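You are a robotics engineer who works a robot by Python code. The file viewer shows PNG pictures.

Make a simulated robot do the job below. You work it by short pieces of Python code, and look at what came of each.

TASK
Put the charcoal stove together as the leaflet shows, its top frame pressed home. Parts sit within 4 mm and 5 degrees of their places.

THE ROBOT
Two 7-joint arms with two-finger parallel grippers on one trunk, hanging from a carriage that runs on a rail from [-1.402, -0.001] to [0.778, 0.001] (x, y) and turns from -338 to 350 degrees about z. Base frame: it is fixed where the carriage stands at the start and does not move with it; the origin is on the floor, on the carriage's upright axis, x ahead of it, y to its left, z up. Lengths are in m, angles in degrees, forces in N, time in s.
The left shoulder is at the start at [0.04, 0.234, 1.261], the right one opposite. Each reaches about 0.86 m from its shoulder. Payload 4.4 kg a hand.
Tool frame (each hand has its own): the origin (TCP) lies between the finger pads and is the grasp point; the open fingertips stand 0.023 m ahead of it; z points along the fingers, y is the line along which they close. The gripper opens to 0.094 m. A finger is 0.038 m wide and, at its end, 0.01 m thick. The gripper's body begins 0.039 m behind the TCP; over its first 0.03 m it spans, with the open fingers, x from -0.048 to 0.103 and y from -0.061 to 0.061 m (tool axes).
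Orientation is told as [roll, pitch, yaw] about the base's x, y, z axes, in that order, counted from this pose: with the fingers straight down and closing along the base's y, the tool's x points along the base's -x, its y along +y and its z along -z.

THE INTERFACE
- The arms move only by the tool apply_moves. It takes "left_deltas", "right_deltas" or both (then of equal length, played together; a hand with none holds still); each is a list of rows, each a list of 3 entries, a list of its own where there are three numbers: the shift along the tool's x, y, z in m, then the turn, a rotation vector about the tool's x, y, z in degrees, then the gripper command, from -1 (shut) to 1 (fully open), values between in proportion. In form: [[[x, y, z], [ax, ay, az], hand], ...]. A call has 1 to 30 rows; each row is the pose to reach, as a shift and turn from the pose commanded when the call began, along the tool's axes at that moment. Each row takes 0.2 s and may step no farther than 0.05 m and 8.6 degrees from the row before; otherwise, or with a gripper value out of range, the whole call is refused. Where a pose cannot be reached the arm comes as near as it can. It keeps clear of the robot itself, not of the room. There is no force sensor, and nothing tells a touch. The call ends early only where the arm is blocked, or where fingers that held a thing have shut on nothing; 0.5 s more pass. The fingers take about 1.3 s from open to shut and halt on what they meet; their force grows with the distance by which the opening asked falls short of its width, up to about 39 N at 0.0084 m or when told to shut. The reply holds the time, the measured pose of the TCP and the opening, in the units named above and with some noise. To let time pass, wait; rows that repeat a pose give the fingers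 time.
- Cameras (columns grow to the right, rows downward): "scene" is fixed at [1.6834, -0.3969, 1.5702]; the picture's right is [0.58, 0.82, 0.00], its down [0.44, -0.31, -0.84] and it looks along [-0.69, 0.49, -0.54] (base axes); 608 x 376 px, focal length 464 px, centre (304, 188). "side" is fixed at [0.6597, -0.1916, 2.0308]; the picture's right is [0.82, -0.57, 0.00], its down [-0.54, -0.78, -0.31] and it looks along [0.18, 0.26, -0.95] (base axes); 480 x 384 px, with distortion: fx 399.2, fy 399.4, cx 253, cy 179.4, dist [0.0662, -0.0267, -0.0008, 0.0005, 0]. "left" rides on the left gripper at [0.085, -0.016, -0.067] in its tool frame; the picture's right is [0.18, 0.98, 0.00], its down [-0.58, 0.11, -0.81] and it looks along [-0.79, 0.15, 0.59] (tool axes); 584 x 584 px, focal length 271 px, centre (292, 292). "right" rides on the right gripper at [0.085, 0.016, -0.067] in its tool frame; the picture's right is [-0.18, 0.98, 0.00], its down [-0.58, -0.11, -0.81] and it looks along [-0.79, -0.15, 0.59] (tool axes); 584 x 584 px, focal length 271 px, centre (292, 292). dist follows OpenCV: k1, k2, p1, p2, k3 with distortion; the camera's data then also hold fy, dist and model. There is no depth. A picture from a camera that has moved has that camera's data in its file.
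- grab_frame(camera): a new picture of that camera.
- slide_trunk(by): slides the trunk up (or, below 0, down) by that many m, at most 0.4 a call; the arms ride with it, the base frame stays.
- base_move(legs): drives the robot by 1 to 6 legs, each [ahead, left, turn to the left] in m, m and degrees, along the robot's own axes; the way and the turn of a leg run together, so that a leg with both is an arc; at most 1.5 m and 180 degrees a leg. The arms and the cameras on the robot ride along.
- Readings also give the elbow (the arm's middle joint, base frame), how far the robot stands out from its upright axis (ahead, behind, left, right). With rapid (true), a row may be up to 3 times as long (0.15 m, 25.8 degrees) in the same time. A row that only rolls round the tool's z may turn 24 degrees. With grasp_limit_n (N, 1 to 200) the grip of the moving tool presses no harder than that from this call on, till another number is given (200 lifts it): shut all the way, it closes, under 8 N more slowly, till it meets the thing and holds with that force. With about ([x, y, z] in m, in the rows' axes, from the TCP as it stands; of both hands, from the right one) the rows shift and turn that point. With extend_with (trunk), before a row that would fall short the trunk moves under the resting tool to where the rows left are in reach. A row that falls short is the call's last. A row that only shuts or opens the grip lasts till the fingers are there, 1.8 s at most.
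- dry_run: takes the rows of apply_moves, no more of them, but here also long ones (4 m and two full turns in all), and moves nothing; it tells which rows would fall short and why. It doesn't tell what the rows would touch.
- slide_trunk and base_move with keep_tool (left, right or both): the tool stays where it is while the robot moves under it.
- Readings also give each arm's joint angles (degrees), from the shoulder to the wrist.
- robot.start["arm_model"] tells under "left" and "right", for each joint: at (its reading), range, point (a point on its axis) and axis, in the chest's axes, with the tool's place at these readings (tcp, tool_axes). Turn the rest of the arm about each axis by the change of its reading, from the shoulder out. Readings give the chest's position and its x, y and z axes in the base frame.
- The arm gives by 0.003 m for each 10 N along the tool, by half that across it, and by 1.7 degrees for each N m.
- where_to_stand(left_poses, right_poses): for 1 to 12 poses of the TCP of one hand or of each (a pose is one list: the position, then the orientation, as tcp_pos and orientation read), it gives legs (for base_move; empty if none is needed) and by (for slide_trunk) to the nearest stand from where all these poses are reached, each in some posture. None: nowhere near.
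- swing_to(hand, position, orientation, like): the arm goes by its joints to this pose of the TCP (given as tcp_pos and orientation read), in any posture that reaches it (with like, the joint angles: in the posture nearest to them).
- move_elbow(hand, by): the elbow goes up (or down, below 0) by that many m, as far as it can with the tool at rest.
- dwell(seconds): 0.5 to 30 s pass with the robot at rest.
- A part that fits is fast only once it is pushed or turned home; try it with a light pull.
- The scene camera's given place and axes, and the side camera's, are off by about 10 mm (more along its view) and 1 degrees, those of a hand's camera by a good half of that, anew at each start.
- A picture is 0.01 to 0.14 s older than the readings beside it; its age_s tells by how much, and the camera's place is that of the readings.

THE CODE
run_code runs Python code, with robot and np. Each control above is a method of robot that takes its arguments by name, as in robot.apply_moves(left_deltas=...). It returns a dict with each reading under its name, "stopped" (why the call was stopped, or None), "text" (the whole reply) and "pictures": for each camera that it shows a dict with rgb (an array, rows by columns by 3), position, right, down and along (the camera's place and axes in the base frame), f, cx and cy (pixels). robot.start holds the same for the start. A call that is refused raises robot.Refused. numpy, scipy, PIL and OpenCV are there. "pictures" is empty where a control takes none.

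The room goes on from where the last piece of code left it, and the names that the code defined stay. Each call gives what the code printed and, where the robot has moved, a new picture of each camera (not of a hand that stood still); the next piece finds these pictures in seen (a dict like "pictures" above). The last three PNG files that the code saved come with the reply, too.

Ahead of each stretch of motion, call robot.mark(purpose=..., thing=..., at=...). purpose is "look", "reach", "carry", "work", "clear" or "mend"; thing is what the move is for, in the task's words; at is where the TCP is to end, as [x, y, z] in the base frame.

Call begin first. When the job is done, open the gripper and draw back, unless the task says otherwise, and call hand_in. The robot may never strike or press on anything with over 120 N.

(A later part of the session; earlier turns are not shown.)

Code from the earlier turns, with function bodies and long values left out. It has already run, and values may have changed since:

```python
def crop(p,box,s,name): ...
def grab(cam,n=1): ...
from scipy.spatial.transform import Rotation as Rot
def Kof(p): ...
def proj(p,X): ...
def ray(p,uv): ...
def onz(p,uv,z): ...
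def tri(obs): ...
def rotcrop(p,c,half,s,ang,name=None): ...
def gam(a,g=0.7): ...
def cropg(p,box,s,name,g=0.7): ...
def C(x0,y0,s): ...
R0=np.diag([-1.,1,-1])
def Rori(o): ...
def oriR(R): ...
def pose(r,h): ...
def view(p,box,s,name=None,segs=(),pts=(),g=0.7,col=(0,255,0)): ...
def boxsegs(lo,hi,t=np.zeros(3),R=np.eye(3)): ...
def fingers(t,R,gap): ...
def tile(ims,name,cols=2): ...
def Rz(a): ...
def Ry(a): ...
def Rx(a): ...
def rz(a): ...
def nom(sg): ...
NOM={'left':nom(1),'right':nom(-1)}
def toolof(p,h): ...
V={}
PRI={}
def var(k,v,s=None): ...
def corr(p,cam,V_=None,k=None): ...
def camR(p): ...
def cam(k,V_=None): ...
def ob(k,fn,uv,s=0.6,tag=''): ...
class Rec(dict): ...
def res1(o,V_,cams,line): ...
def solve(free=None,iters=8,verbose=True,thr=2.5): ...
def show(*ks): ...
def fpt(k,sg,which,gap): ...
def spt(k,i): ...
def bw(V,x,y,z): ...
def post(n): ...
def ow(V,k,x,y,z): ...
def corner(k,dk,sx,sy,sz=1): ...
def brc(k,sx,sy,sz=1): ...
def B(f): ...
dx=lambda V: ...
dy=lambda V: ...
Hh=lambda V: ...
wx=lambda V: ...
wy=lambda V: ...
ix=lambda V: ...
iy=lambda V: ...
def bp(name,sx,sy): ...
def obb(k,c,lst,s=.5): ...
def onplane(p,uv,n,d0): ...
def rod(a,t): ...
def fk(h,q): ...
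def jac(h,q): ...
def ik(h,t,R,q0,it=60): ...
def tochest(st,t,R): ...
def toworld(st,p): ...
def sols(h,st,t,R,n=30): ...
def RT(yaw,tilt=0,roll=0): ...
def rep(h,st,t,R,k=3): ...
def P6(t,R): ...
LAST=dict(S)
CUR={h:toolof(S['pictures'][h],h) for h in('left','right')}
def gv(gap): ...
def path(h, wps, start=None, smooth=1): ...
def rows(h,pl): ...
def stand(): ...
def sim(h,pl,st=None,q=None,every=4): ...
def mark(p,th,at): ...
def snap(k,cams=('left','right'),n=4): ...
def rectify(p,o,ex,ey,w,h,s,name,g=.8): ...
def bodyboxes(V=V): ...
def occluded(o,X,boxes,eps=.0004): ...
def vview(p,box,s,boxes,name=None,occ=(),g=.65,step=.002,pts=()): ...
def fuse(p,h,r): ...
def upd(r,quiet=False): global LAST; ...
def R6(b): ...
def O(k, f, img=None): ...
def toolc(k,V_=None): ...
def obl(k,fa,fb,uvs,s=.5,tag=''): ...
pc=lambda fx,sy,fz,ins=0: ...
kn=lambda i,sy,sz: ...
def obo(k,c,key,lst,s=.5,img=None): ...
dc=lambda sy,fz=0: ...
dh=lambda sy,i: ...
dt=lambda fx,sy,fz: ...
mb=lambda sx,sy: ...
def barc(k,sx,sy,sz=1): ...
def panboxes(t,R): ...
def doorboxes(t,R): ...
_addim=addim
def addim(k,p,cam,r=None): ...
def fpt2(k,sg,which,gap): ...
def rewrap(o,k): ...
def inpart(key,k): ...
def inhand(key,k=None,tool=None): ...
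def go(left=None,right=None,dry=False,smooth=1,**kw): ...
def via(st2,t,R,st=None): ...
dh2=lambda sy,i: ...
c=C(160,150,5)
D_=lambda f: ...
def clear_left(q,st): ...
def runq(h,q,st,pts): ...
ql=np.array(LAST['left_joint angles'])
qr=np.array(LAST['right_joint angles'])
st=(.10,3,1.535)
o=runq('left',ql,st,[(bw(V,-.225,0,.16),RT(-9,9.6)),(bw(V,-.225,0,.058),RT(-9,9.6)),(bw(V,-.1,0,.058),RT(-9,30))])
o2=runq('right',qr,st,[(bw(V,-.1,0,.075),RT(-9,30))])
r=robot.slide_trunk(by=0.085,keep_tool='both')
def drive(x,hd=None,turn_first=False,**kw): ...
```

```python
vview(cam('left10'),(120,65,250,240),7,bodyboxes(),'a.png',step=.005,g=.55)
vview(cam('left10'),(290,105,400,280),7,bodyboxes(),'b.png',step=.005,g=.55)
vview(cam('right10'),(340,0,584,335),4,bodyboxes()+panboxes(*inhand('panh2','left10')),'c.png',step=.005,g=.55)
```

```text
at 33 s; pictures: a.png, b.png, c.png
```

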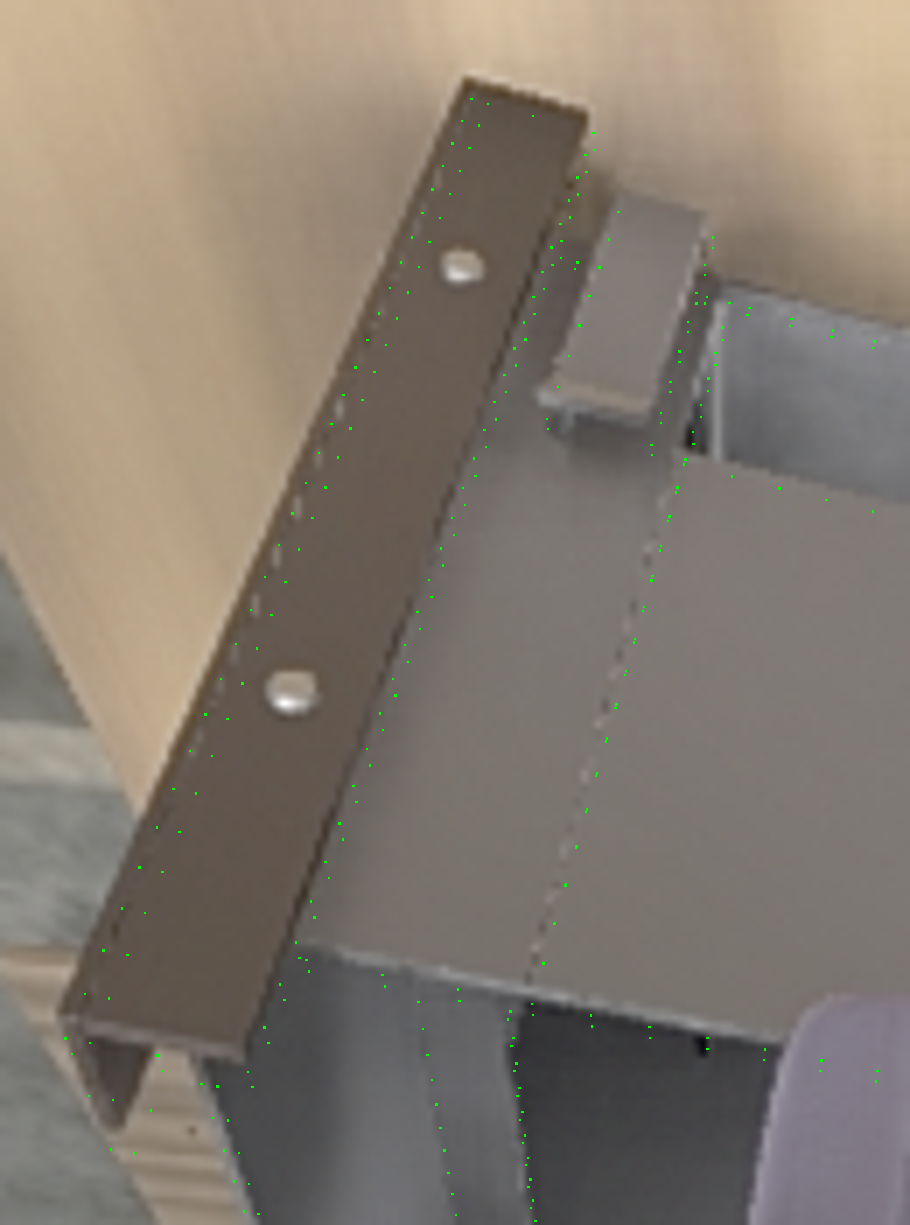

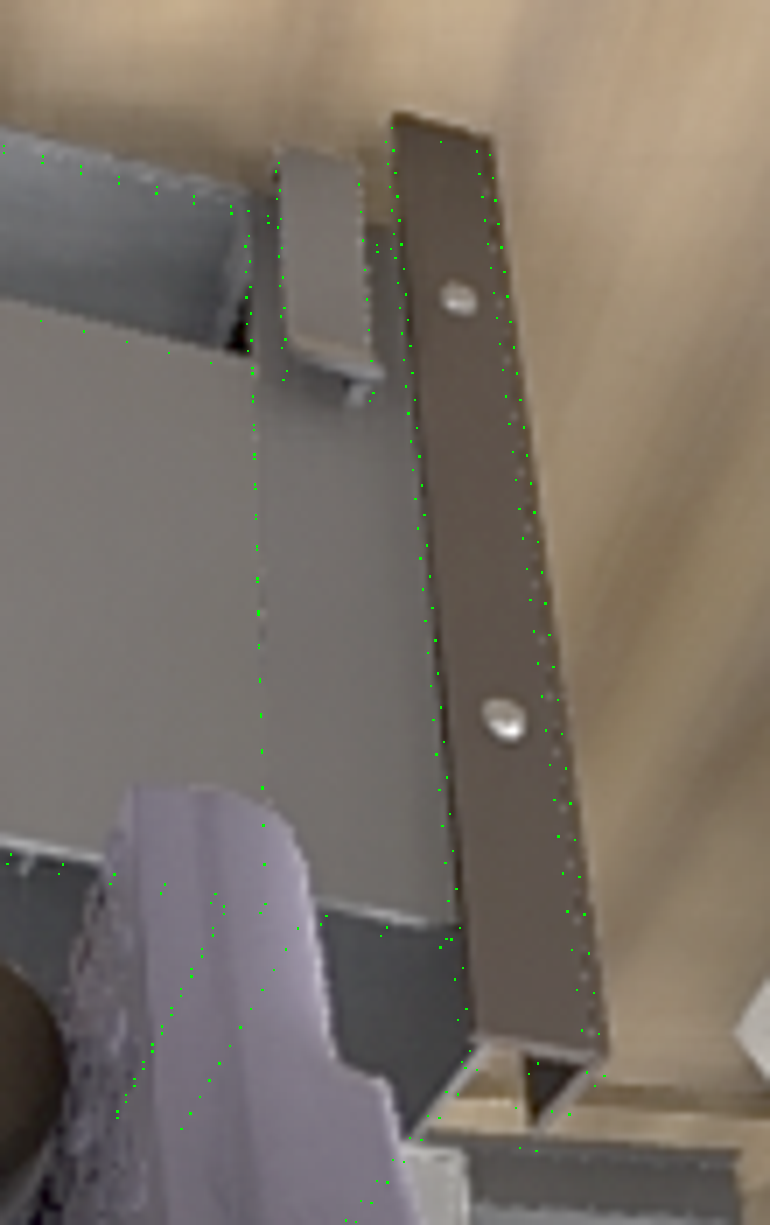

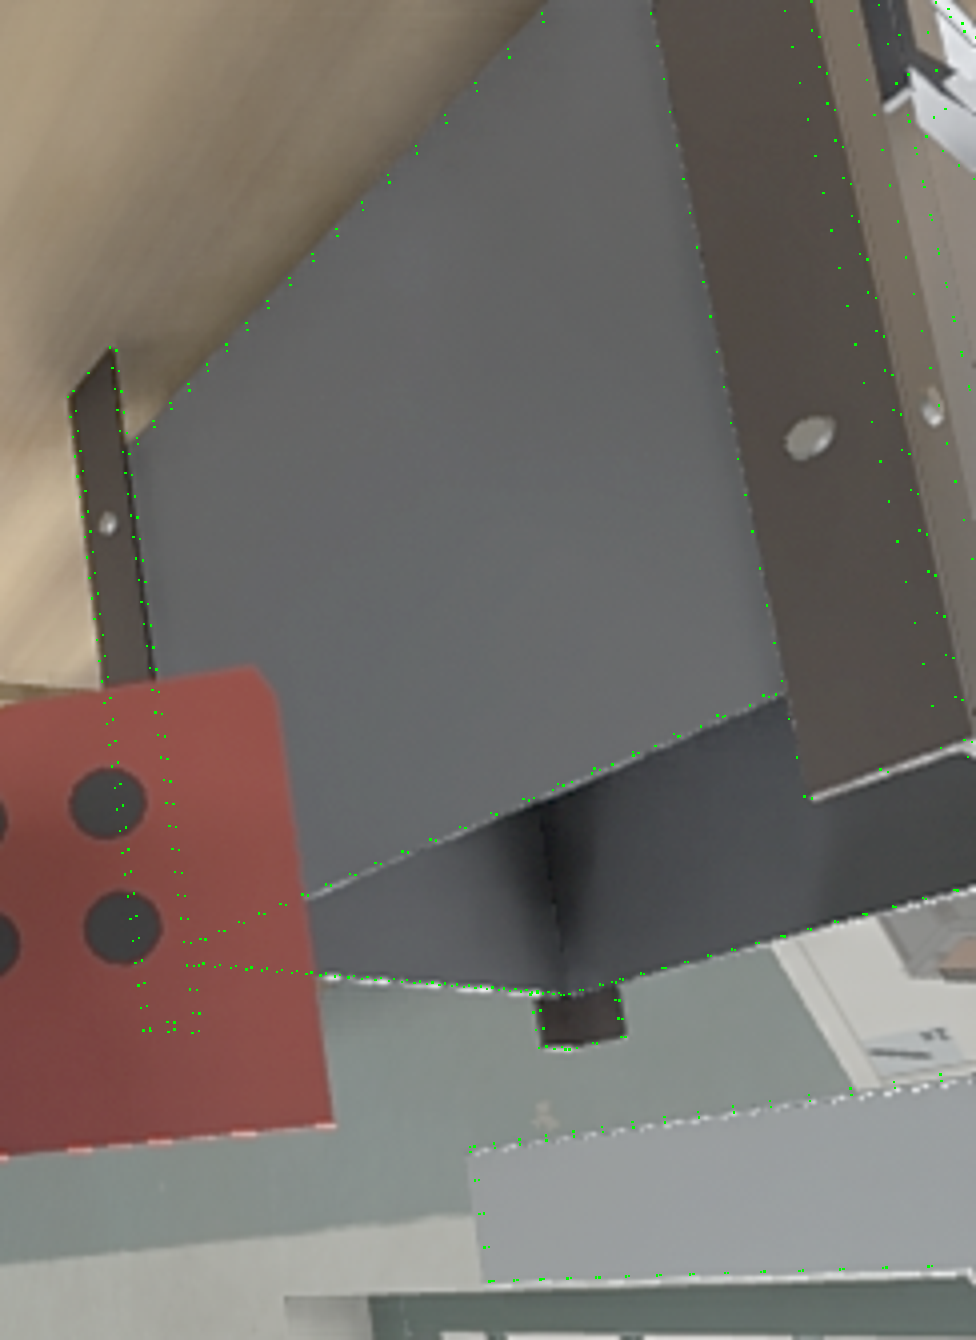

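```python
for k in V:
    if k[:2]=='i_': PRI[k]=(PRI[k][0],np.array([.001]*3+[.1]*3))
def addim(k,p,cam,r=None):
    _addim(k,p,cam,r)
    if cam in NOM: PRI['i_'+k]=(np.zeros(6),np.array([.001]*3+[.1]*3))
obb('left10',C(120,65,7),[('pb',-1,-1,(465,73)),('pby',-1,-1,(594,108)),('rx0',-1,-1,(462,266)),('rx1',-1,-1,(292,692)),('pt',-1,-1,(55,1012)),('pty',-1,-1,(245,1050)),('gbo',-1,-1,(618,188)),('gbi',-1,-1,(708,214)),('gto',-1,-1,(537,393)),('gti',-1,-1,(648,418)),('ot',-1,-1,(674,447)),('ob',-1,-1,(712,290)),('seam',-1,-1,(527,985))],.4)
obb('left10',C(290,105,7),[('pb',-1,1,(496,135)),('pby',-1,1,(393,108)),('rx0',-1,1,(458,298)),('rx1',-1,1,(504,719)),('pt',-1,1,(610,1053)),('pty',-1,1,(478,1031)),('gbo',-1,1,(360,161)),('gbi',-1,1,(280,142)),('gto',-1,1,(385,369)),('gti',-1,1,(293,347)),('ot',-1,1,(254,358)),('ob',-1,1,(252,194))],.4)
obb('right10',C(340,0,4),[('pb',1,-1,(67,398)),('pbx',1,-1,(112,345)),('ry0',1,-1,(108,523)),('ry1',-1,-1,(810,438)),('rx1',-1,-1,(933,407)),('ptx',-1,-1,(808,796)),('pty',1,1,(541,1051)),('ptx',1,1,(629,1039))],.5)
solve(); show('zb','zm','body','bdim','post','wall','open','guide','riv','c_left','c_right','i_left10','i_right10','panh2','doorh')
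def Tb(): b=V['body']; return np.array([b[0],b[1],V['zb'][0]]),rz(b[2])
def tob(X): t,R=Tb(); return (np.array(X)-t)@R
def onb(k,uv,axis,val):
    t,R=Tb(); n=R[:,axis]; return tob(onplane(cam(k),uv,n,n@t+val))
c=C(120,65,7); c2=C(290,105,7)
print('spacer top at wall',onb('left10',c(563,437),0,-wx(V)),onb('left10',c2(353,405),0,-wx(V)))
print('flare start',onb('left10',c(600,390),0,-wx(V)-V['guide'][0]))
def toolfor(key,pos,Rb=np.eye(3)):
    # tool pose that puts the held part's origin at pos (body frame) with rotation Rb
    t,R=Tb(); b=V[key]; Rt=R@Rb@R6(b).T; return t+R@np.array(pos)-Rt@b[:3],Rt@R0
def partinb(key,k=None,tool=None):
    t,R=inhand(key,k,tool); return tob(t),Rot.from_matrix(Tb()[1].T@R).as_euler('xyz',degrees=True)
vview(cam('left10'),(160,195,380,360),6,panboxes(*inhand('panh2','left10')),'b.png',g=.5,step=.004)
CUR['left']=toolc('left10');CUR['right']=toolc('right10')
Lw=[(*toolfor('panh2',[-.205,0,.18]),6),(*toolfor('panh2',[-.212,0,.10]),3),(*toolfor('panh2',[-.203,0,.0295]),5)]
Rw=[([.455,-.045,.99],RT(28,30),14)]
go(Lw,Rw,dry=True)
```

```text
rms 0.63 794
  big right1 pb1,-1 [-0.   1.3]
  big right4 m [-2.1  0.8]
  big right4 gf [-0.3  2.8]
  big left10 ob-1,-1 [ 1.6 -0.4]
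zb [0.8506] +- [0.0006]
zm [0.0073] +- [0.0003]
body [ 0.6337  0.1093 -9.054 ] +- [0.0005 0.0004 0.0684]
bdim [0.0682 0.0832 0.16  ] +- [0.0001 0.0001 0.0003]
post [0.0152 0.0021] +- [0.0001 0.0002]
wall [0.0015 0.1442 0.0264] +- [0.0003 0.0005 0.0005]
open [0.0471 0.0592] +- [0.0002 0.0005]
guide [0.0043 0.0497 0.0611 0.0195 0.0661 0.0025] +- [0.0005 0.0002 0.0002 0.0008 0.0007 0.0004]
riv [0.0403 0.1154 0.0083 0.0005] +- [0.0004 0.0003 0.0001 0.0001]
c_left [ 0.0054 -0.      0.0007  0.2475  0.3215  0.5693] +- [0.0001 0.0004 0.0005 0.0665 0.0687 0.054 ]
c_right [ 0.0026 -0.0005  0.0124 -0.2452  0.6327 -0.691 ] +- [0.0002 0.0004 0.0004 0.0741 0.0698 0.0543]
i_left10 [-0.0002  0.0012  0.0007 -0.0878  0.0054  0.0558] +- [0.0005 0.0004 0.0005 0.0733 0.0762 0.0598]
i_right10 [ 0.0004 -0.0001  0.0005  0.0304 -0.013  -0.0358] +- [0.0006 0.0005 0.0006 0.078  0.0819 0.0806]
panh2 [ 0.0179  0.0005 -0.0321  1.4268  9.6108  0.162 ] +- [0.0004 0.0002 0.0006 0.1961 0.1832 0.2246]
doorh [ 0.0261  0.     -0.0147 -0.0393 30.0026  0.0223] +- [0.0005 0.0002 0.0006 0.2171 0.3658 0.2753]
spacer top at wall [-0.0661 -0.0594  0.0626] [-0.0661  0.0599  0.0637]
flare start [-0.0704 -0.0557  0.0592]
left 15 max step 0.027 0.5
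   left 3 True [0.454 0.14  1.066] [ 31.  35. -73. 112.  32. -82.  60.] [0.28 0.44 1.26]
   left 7 True [0.405 0.146 1.019] [ 25.  37. -77. 112.  25. -76.  61.] [0.25 0.45 1.25]
   left 11 True [0.406 0.146 0.944] [ 23.  33. -79.  98.  22. -66.  59.] [0.24 0.42 1.23]
   left 14 True [0.411 0.145 0.909] [ 22.  30. -79.  90.  22. -61.  58.] [0.24 0.41 1.22]
right 15 max step 0.01 0.2
   right 3 True [ 0.543 -0.091  1.035] [ 27.  34. -69. 102.  16. -60.  46.] [ 0.32 -0.41  1.25]
   right 7 True [ 0.509 -0.073  1.018] [ 24.  32. -70. 103.  11. -60.  49.] [ 0.3  -0.4   1.23]
   right 11 True [ 0.476 -0.056  1.001] [ 20.  30. -72. 103.   6. -60.  51.] [ 0.28 -0.39  1.22]
   right 14 True [ 0.455 -0.045  0.99 ] [ 18.  29. -73. 102.   3. -60.  52.] [ 0.27 -0.38  1.21]
every row is in reach
at 33 s; pictures: scene, side, b.png
```

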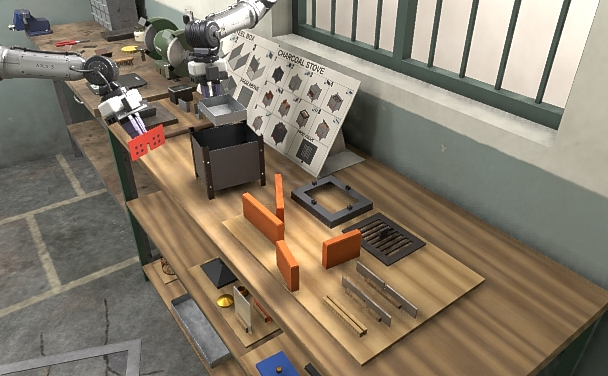

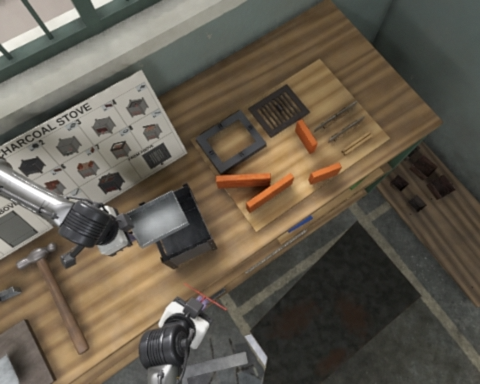

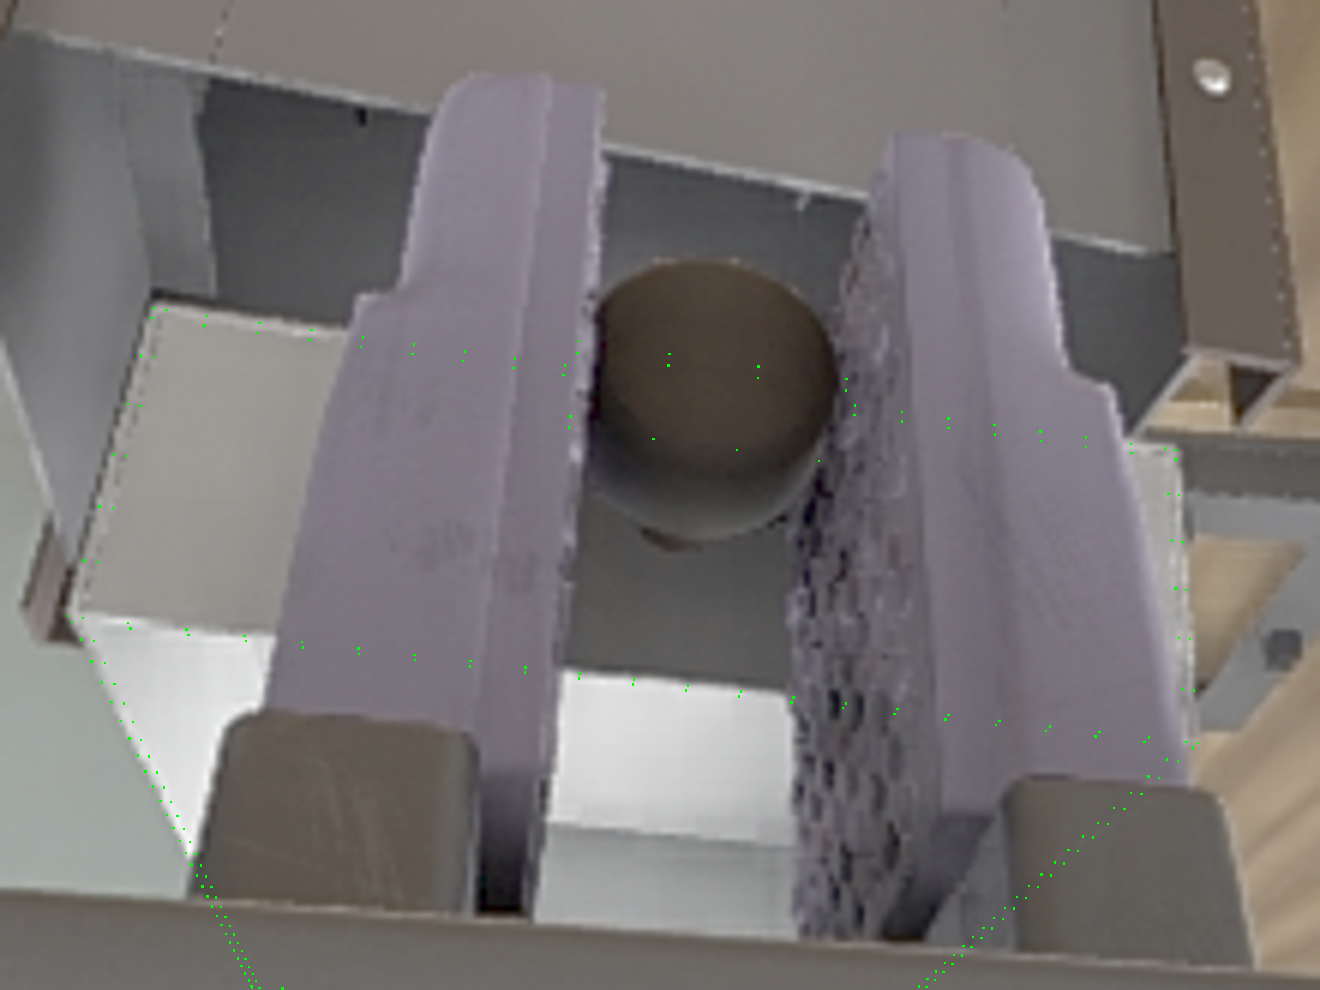

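```python
def fakecam(h,t,R):
    p={'f':271.3,'cx':292.,'cy':292.,'position':np.array(t)+R@NOM[h][0],'R':R@NOM[h][1]}; return corr(p,h)
tr=np.array([.50,-.07,.965]); Rr=RT(8,30)
uv=proj(fakecam('right',tr,Rr),[bw(V,-.066,-.047,.026),bw(V,-.066,-.047,.059),bw(V,-.066,.047,.059),bw(V,-.1,-.045,.03)]); print(uv)
assert uv[:,0].min()>430 and uv[:3,0].max()<584
Rw=[(tr,Rr,14)]
mark('carry','ash pan',Lw[-1][0])
go(Lw,Rw); snap(11,('left','right','side'))
vview(cam('left11'),(130,220,430,380),5,bodyboxes()+panboxes(*inhand('panh2','left11')),'a.png',step=.005,g=.5)
vview(cam('right11'),(384,90,584,320),5.5,bodyboxes()+panboxes(*inhand('panh2','left11')),'b.png',step=.005,g=.55)
vview(cam('side11'),(90,170,230,290),9,bodyboxes()+panboxes(*inhand('panh2','left11')),'c.png',step=.005,g=.55)
```

```text
[[506.3315 138.1258]
 [515.587  188.7322]
 [637.7783 188.2028]
 [574.654   99.0347]]
Traceback (most recent call last):
  File "code34", line 6, in <module>
    assert uv[:,0].min()>430 and uv[:3,0].max()<584
           ^^^^^^^^^^^^^^^^^^^^^^^^^^^^^^^^^^^^^^^^
AssertionError
at 33 s; pictures: none, as the robot has not moved
```

```python
tr=np.array([.48,-.06,.965]); Rr=RT(13,30)
uv=proj(fakecam('right',tr,Rr),[bw(V,-.066,-.047,.026),bw(V,-.066,-.047,.059),bw(V,-.066,.047,.059),bw(V,-.1,-.045,.03)]); print(uv)
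Rw=[(tr,Rr,14)]
mark('carry','ash pan',Lw[-1][0])
go(Lw,Rw); snap(11,('left','right','side'))
vview(cam('left11'),(130,220,430,380),5,bodyboxes()+panboxes(*inhand('panh2','left11')),'a.png',step=.005,g=.5)
vview(cam('right11'),(384,90,584,320),5.5,bodyboxes()+panboxes(*inhand('panh2','left11')),'b.png',step=.005,g=.55)
vview(cam('side11'),(90,170,230,290),9,bodyboxes()+panboxes(*inhand('panh2','left11')),'c.png',step=.005,g=.55)
```

```text
[[449.2634 168.9183]
 [455.9665 212.0383]
 [552.3034 214.2391]
 [496.9292 143.8586]]
t 36.7 stopped None base [0.094, 0.0015, 3.5] chest [0.0959, 0.0004, 1.5323]
left aim [0.4106 0.1452 0.9088] [-1.4 -9.6 -9. ] meas-aim mm [-1.3  0.1 -1.8] deg [0.05 0.19 0.18] gap 0.0178 
    q [21.0, 30.4, -78.4, 90.2, 21.2, -60.8, 58.1] elbow [0.243, 0.4069, 1.2183]
right aim [ 0.48  -0.06   0.965] [ -0. -30.  13.] meas-aim mm [ 0.3  0.1 -0.5] deg [0.22 0.24 0.06] gap 0.0033 
    q [15.4, 25.1, -67.4, 95.1, -2.2, -62.0, 62.0] elbow [0.2628, -0.3551, 1.1966]
at 37 s; pictures: scene, right, left, side, a.png, b.png, c.png
```

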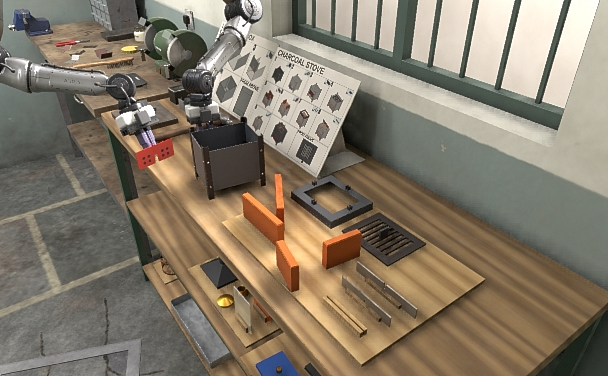

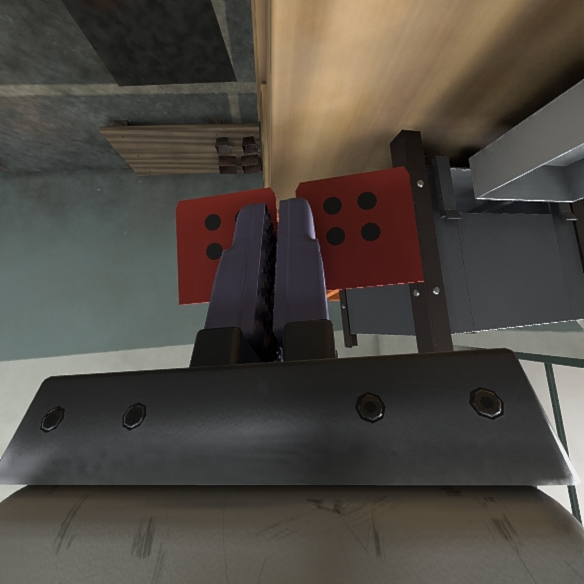

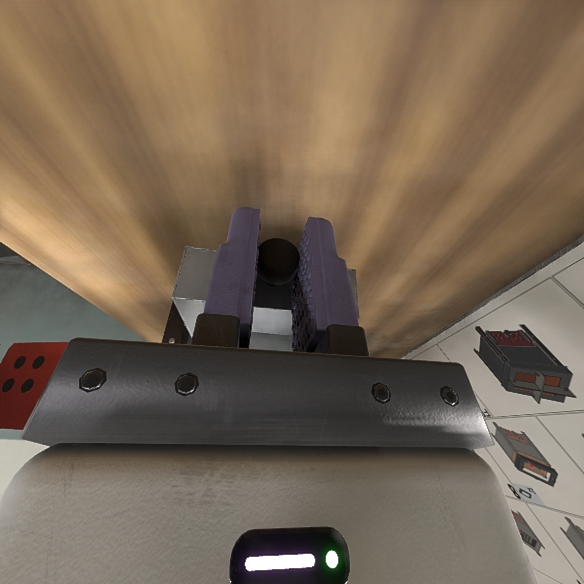

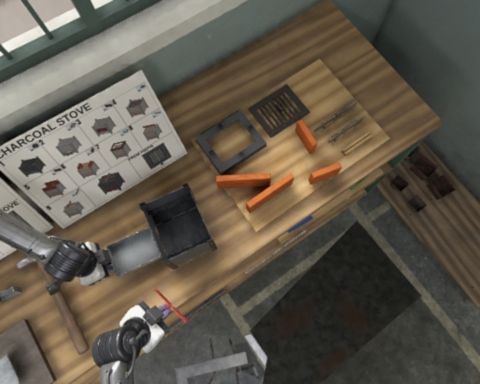

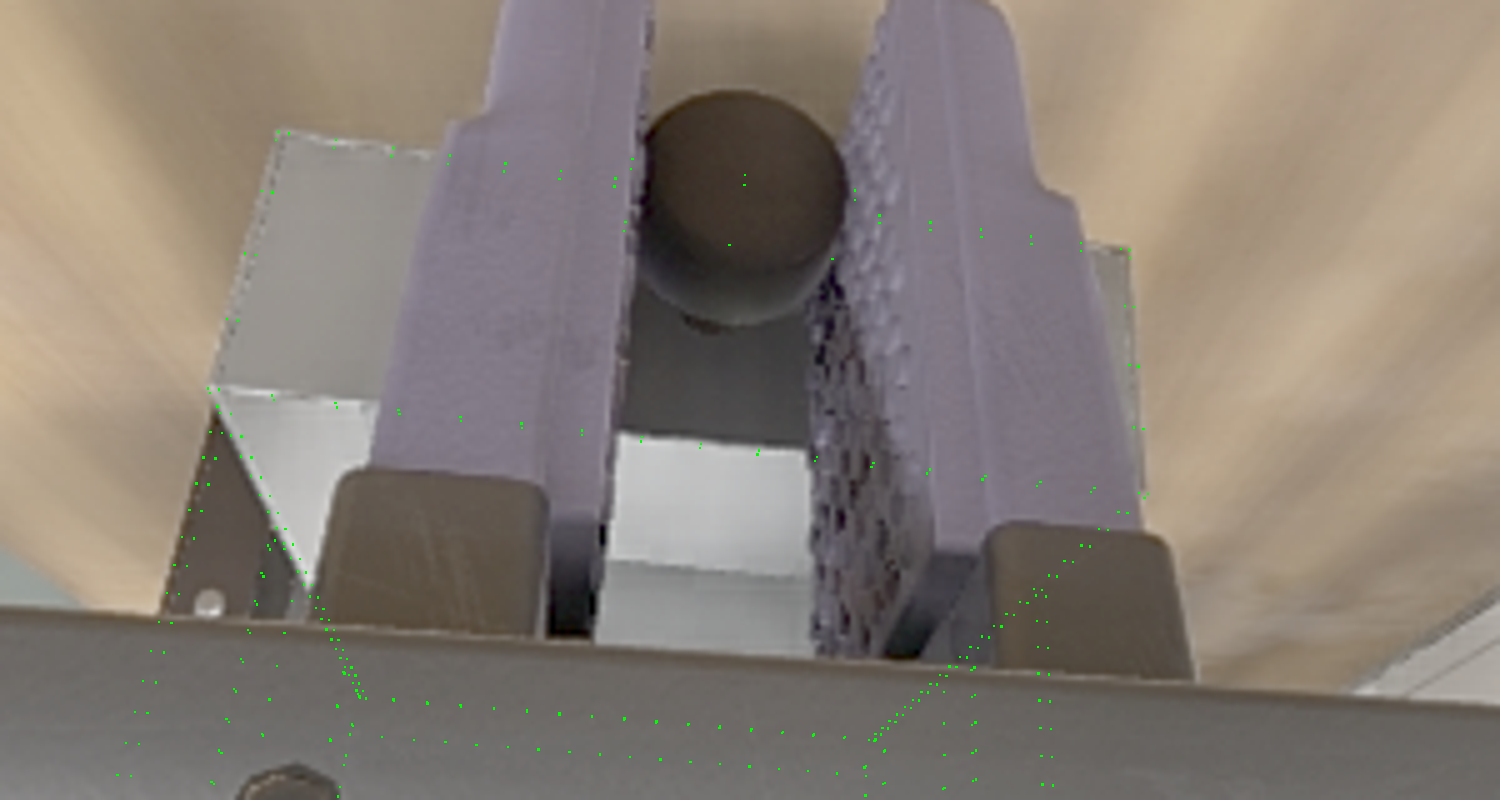

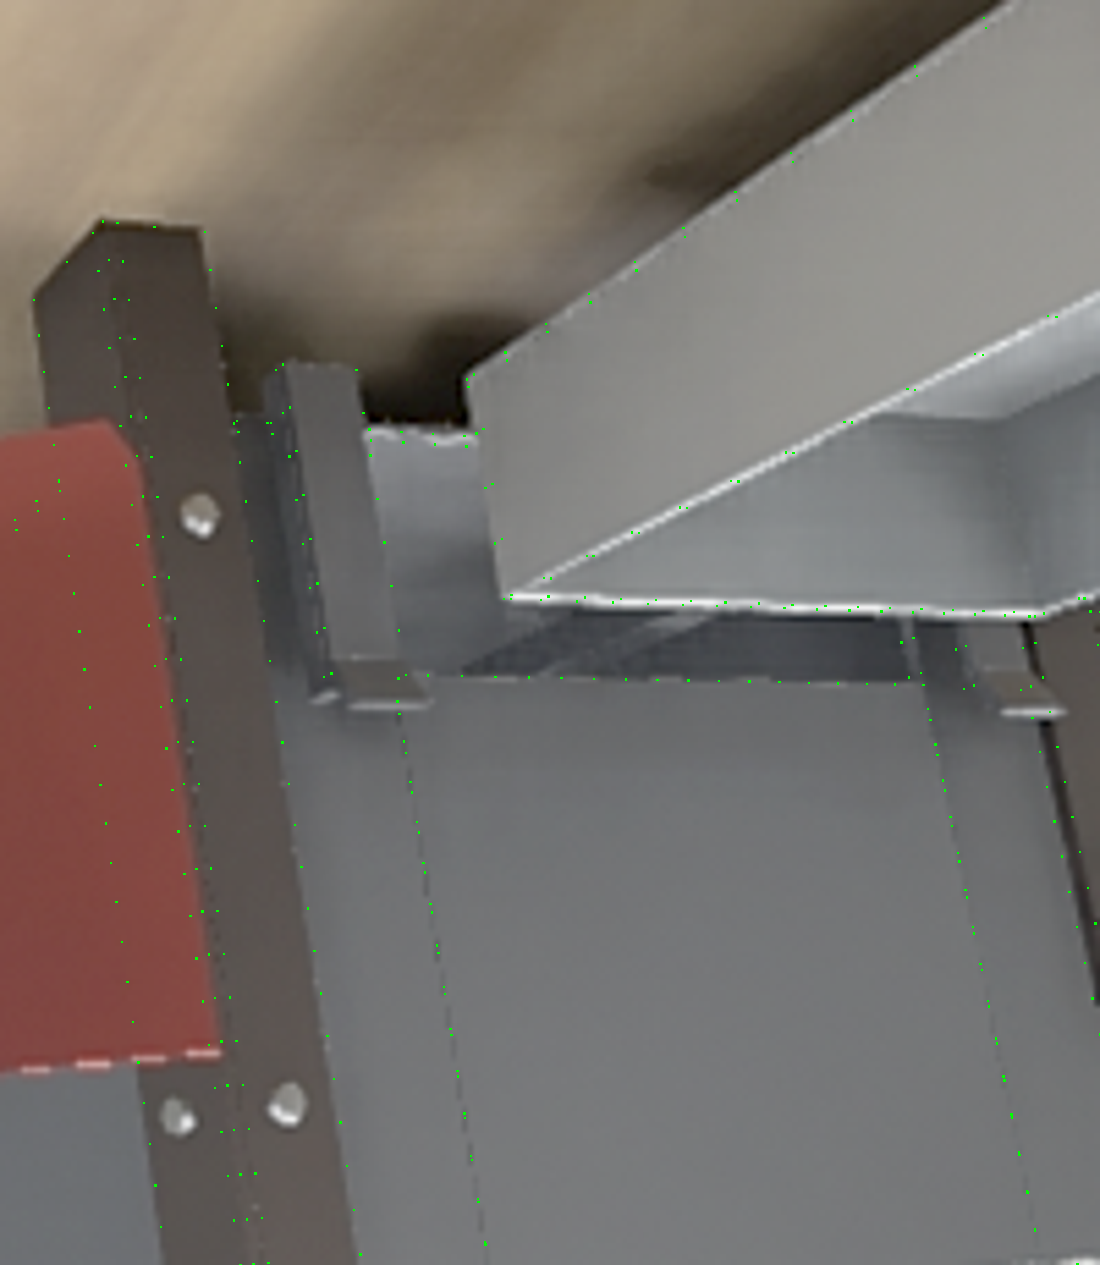

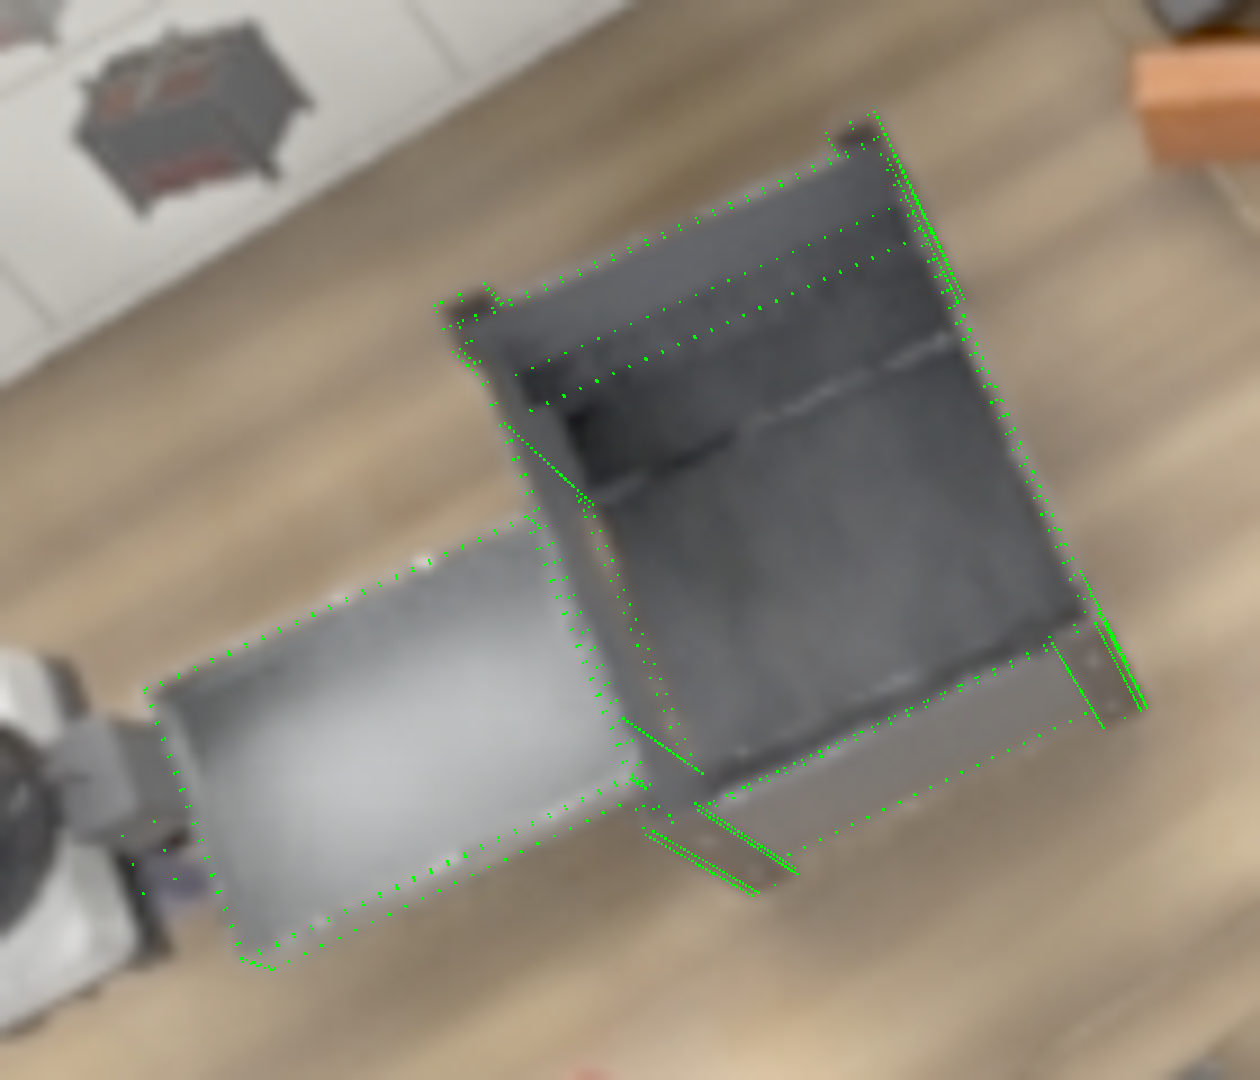

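```python
var('panh3',V['panh2'].copy(),np.array([.0005,.0003,.0005,.3,.4,.15]))
c=C(130,220,5)
obo('left11',c,'panh3',[(pc(0,-1,0),(277,127)),(pc(0,-1,1),(207,384)),(pc(0,1,0),(1131,247))],.5,'left11')
Q=lambda f:O('panh3',f,'left11')
obl('left11',Q(pc(1,-1,0,.001)),Q(pc(1,1,0,.001)),[c(610,560),c(808,577)]); obl('left11',Q(pc(0,-1,1)),Q(pc(0,1,1)),[c(620,431),c(805,449)])
obb('left11',c,[('rx0',-1,-1,(209,603))]); obl('left11',bp('pb',-1,-1),bp('pt',-1,-1),[c(157,612)])
c=C(384,90,5.5)
obb('right11',c,[('pb',-1,-1,(100,214)),('pby',-1,-1,(203,225)),('pbx',-1,-1,(30,295)),('rx0',-1,-1,(200,515)),('rx1',-1,-1,(288,1104)),('ry1',-1,-1,(178,1117)),('gbo',-1,-1,(284,359)),('gbi',-1,-1,(358,366)),('gto',-1,-1,(349,706)),('gti',-1,-1,(434,705)),('gti',-1,1,(1002,711)),('gto',-1,1,(1068,712)),('ot',-1,1,(924,683))],.4)
obo('right11',c,'panh3',[(pc(1,-1,0),(466,376)),(pc(1,-1,1),(502,601)),(pc(1,1,1),(1045,619))],.4,'left11')
obl('right11',Q(pc(0,-1,0)),Q(pc(1,-1,0)),[c(1006,0)]); obl('right11',Q(pc(0,-1,1,.0005)),Q(pc(1,-1,1,.0005)),[c(1096,298)])
obl('right11',bp('ob',-1,-1),bp('ob',-1,1),[c(368,435),c(475,442)],.5); obl('right11',bp('ot',-1,-1),bp('ot',-1,1),[c(470,676)],.4)
solve(); show('zb','body','wall','open','guide','i_left11','i_right11','panh3','pand')
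print(partinb('panh3','left11'))
for f in (pc(1,-1,0),pc(1,1,0),pc(1,-1,1),pc(1,1,1)): print(tob(Q(f)(V)))
print('spacer top',onb('right11',c(310,702),0,-wx(V)),'flare',onb('right11',c(330,657),1,-V['guide'][2]))
```

```text
rms 0.65 844
  big right1 pb1,-1 [-0.   1.3]
  big right4 m [-2.1  0.8]
  big right4 gf [-0.3  2.8]
  big left10 ob-1,-1 [ 1.6 -0.5]
zb [0.8507] +- [0.0005]
body [ 0.6336  0.1092 -9.0555] +- [0.0004 0.0004 0.0631]
wall [0.0016 0.1443 0.0264] +- [0.0003 0.0004 0.0003]
open [0.0471 0.0596] +- [0.0002 0.0003]
guide [0.0045 0.0494 0.0611 0.0199 0.0668 0.0026] +- [0.0002 0.0001 0.0002 0.0003 0.0003 0.0002]
i_left11 [-0.0001  0.001  -0.0005 -0.0461  0.0585 -0.0243] +- [0.0006 0.0005 0.0006 0.0906 0.0887 0.0914]
i_right11 [ 0.0008  0.0001  0.0005 -0.0467 -0.044  -0.014 ] +- [0.0005 0.0005 0.0006 0.0848 0.0783 0.0696]
panh3 [ 0.0176  0.0004 -0.0324  1.4981  9.7162  0.2169] +- [0.0003 0.0002 0.0004 0.1565 0.143  0.132 ]
pand [0.1233 0.045  0.0288] +- [0.0004 0.0001 0.0001]
(array([-0.2044,  0.0002,  0.0284]), array([0.0987, 0.266 , 0.2973]))
[-0.0808 -0.0442  0.0278]
[-0.0813  0.0458  0.0279]
[-0.0807 -0.0443  0.0566]
[-0.0811  0.0458  0.0567]
spacer top [-0.0661 -0.0605  0.0637] flare [-0.0709 -0.0611  0.0598]
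at 37 s; pictures: none, as the robot has not moved
```

```python
ey=V['p_lfBR']-V['p_lfTR']; hh=np.linalg.norm(ey); ey=ey/hh; ex=np.array([1.,0,0])
tile([rectify(cam('left10'),V['p_lfTR']-[.135,0,0]+ey*.205,ex,ey,.10,.10,8000,None,.6),rectify(cam('left10'),V['p_lfTR']-[.29,0,0]+ey*.205,ex,ey,.10,.10,8000,None,.55)],'a.png')
```

```text
at 37 s; pictures: a.png
```

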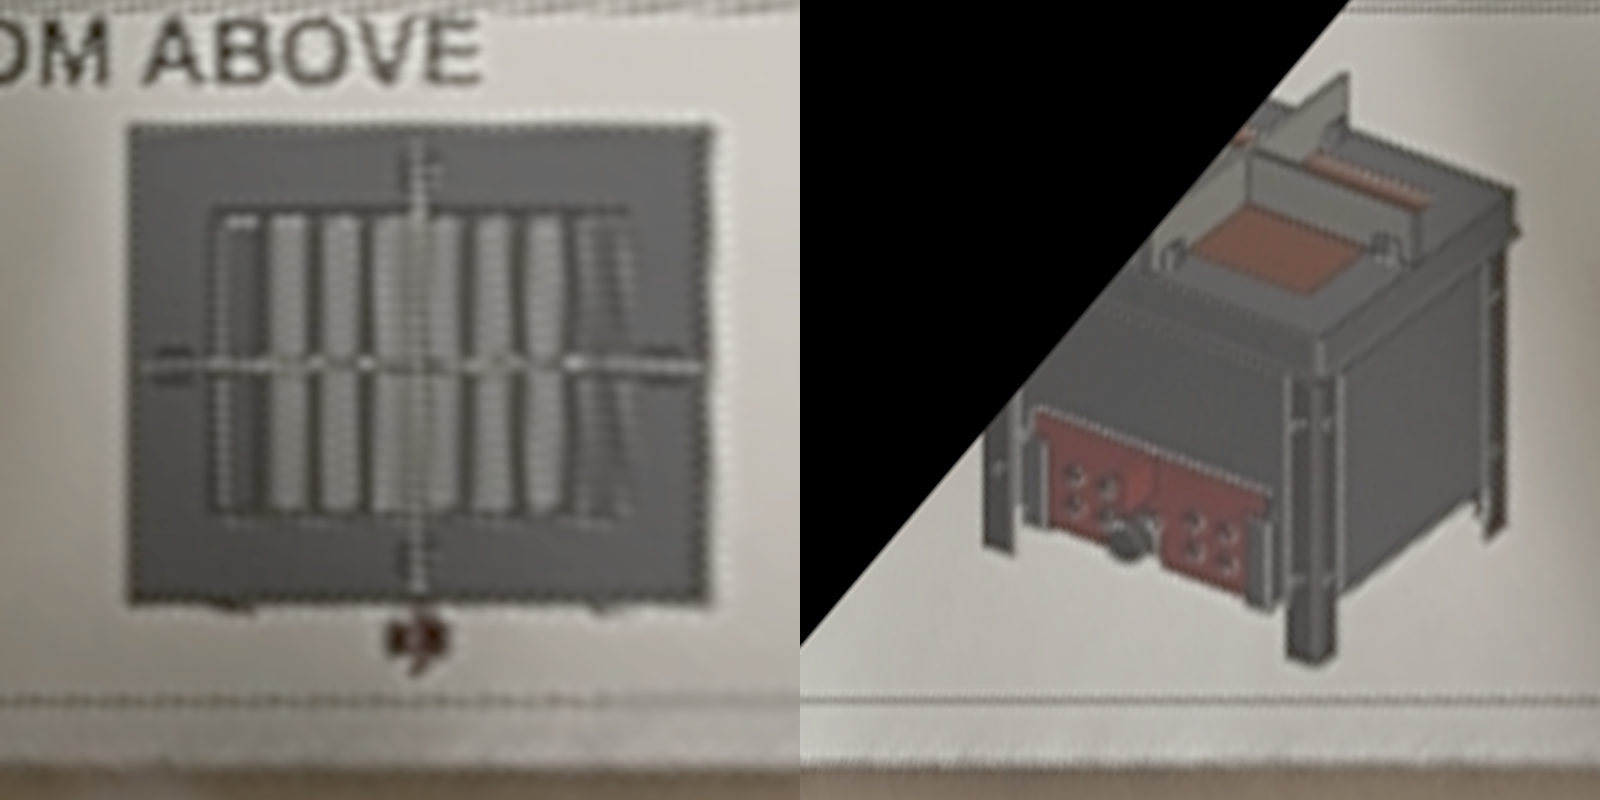

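```python
CUR['left']=toolc('left11')
Lw=[(*toolfor('panh3',[-.196,0,.0288]),1),(*toolfor('panh3',[-.176,0,.0286]),3),(*toolfor('panh3',[-.100,0,.0278]),6),(*toolfor('panh3',[-.090,0,.0268]),1)]
mark('carry','ash pan',Lw[-1][0])
go(Lw); snap(12,('left','right'))
vview(cam('left12'),(100,190,460,380),4,bodyboxes()+panboxes(*inhand('panh3','left12')),'a.png',step=.005,g=.5)
vview(cam('right12'),(384,90,584,320),5.5,bodyboxes()+panboxes(*inhand('panh3',tool=CUR['left'])),'b.png',step=.005,g=.55)
```

```text
t 39.4 stopped None base [0.094, 0.0015, 3.5] chest [0.0961, 0.0, 1.5336]
left aim [0.5222 0.1273 0.9064] [-1.5 -9.7 -9. ] meas-aim mm [ 2.1  0.3 -0.8] deg [-0.04 -0.09 -0.14] gap 0.0178 
    q [30.8, 20.5, -76.5, 70.9, 32.2, -56.7, 46.4] elbow [0.3076, 0.348, 1.2224]
at 39 s; pictures: scene, left, side, a.png, b.png
```

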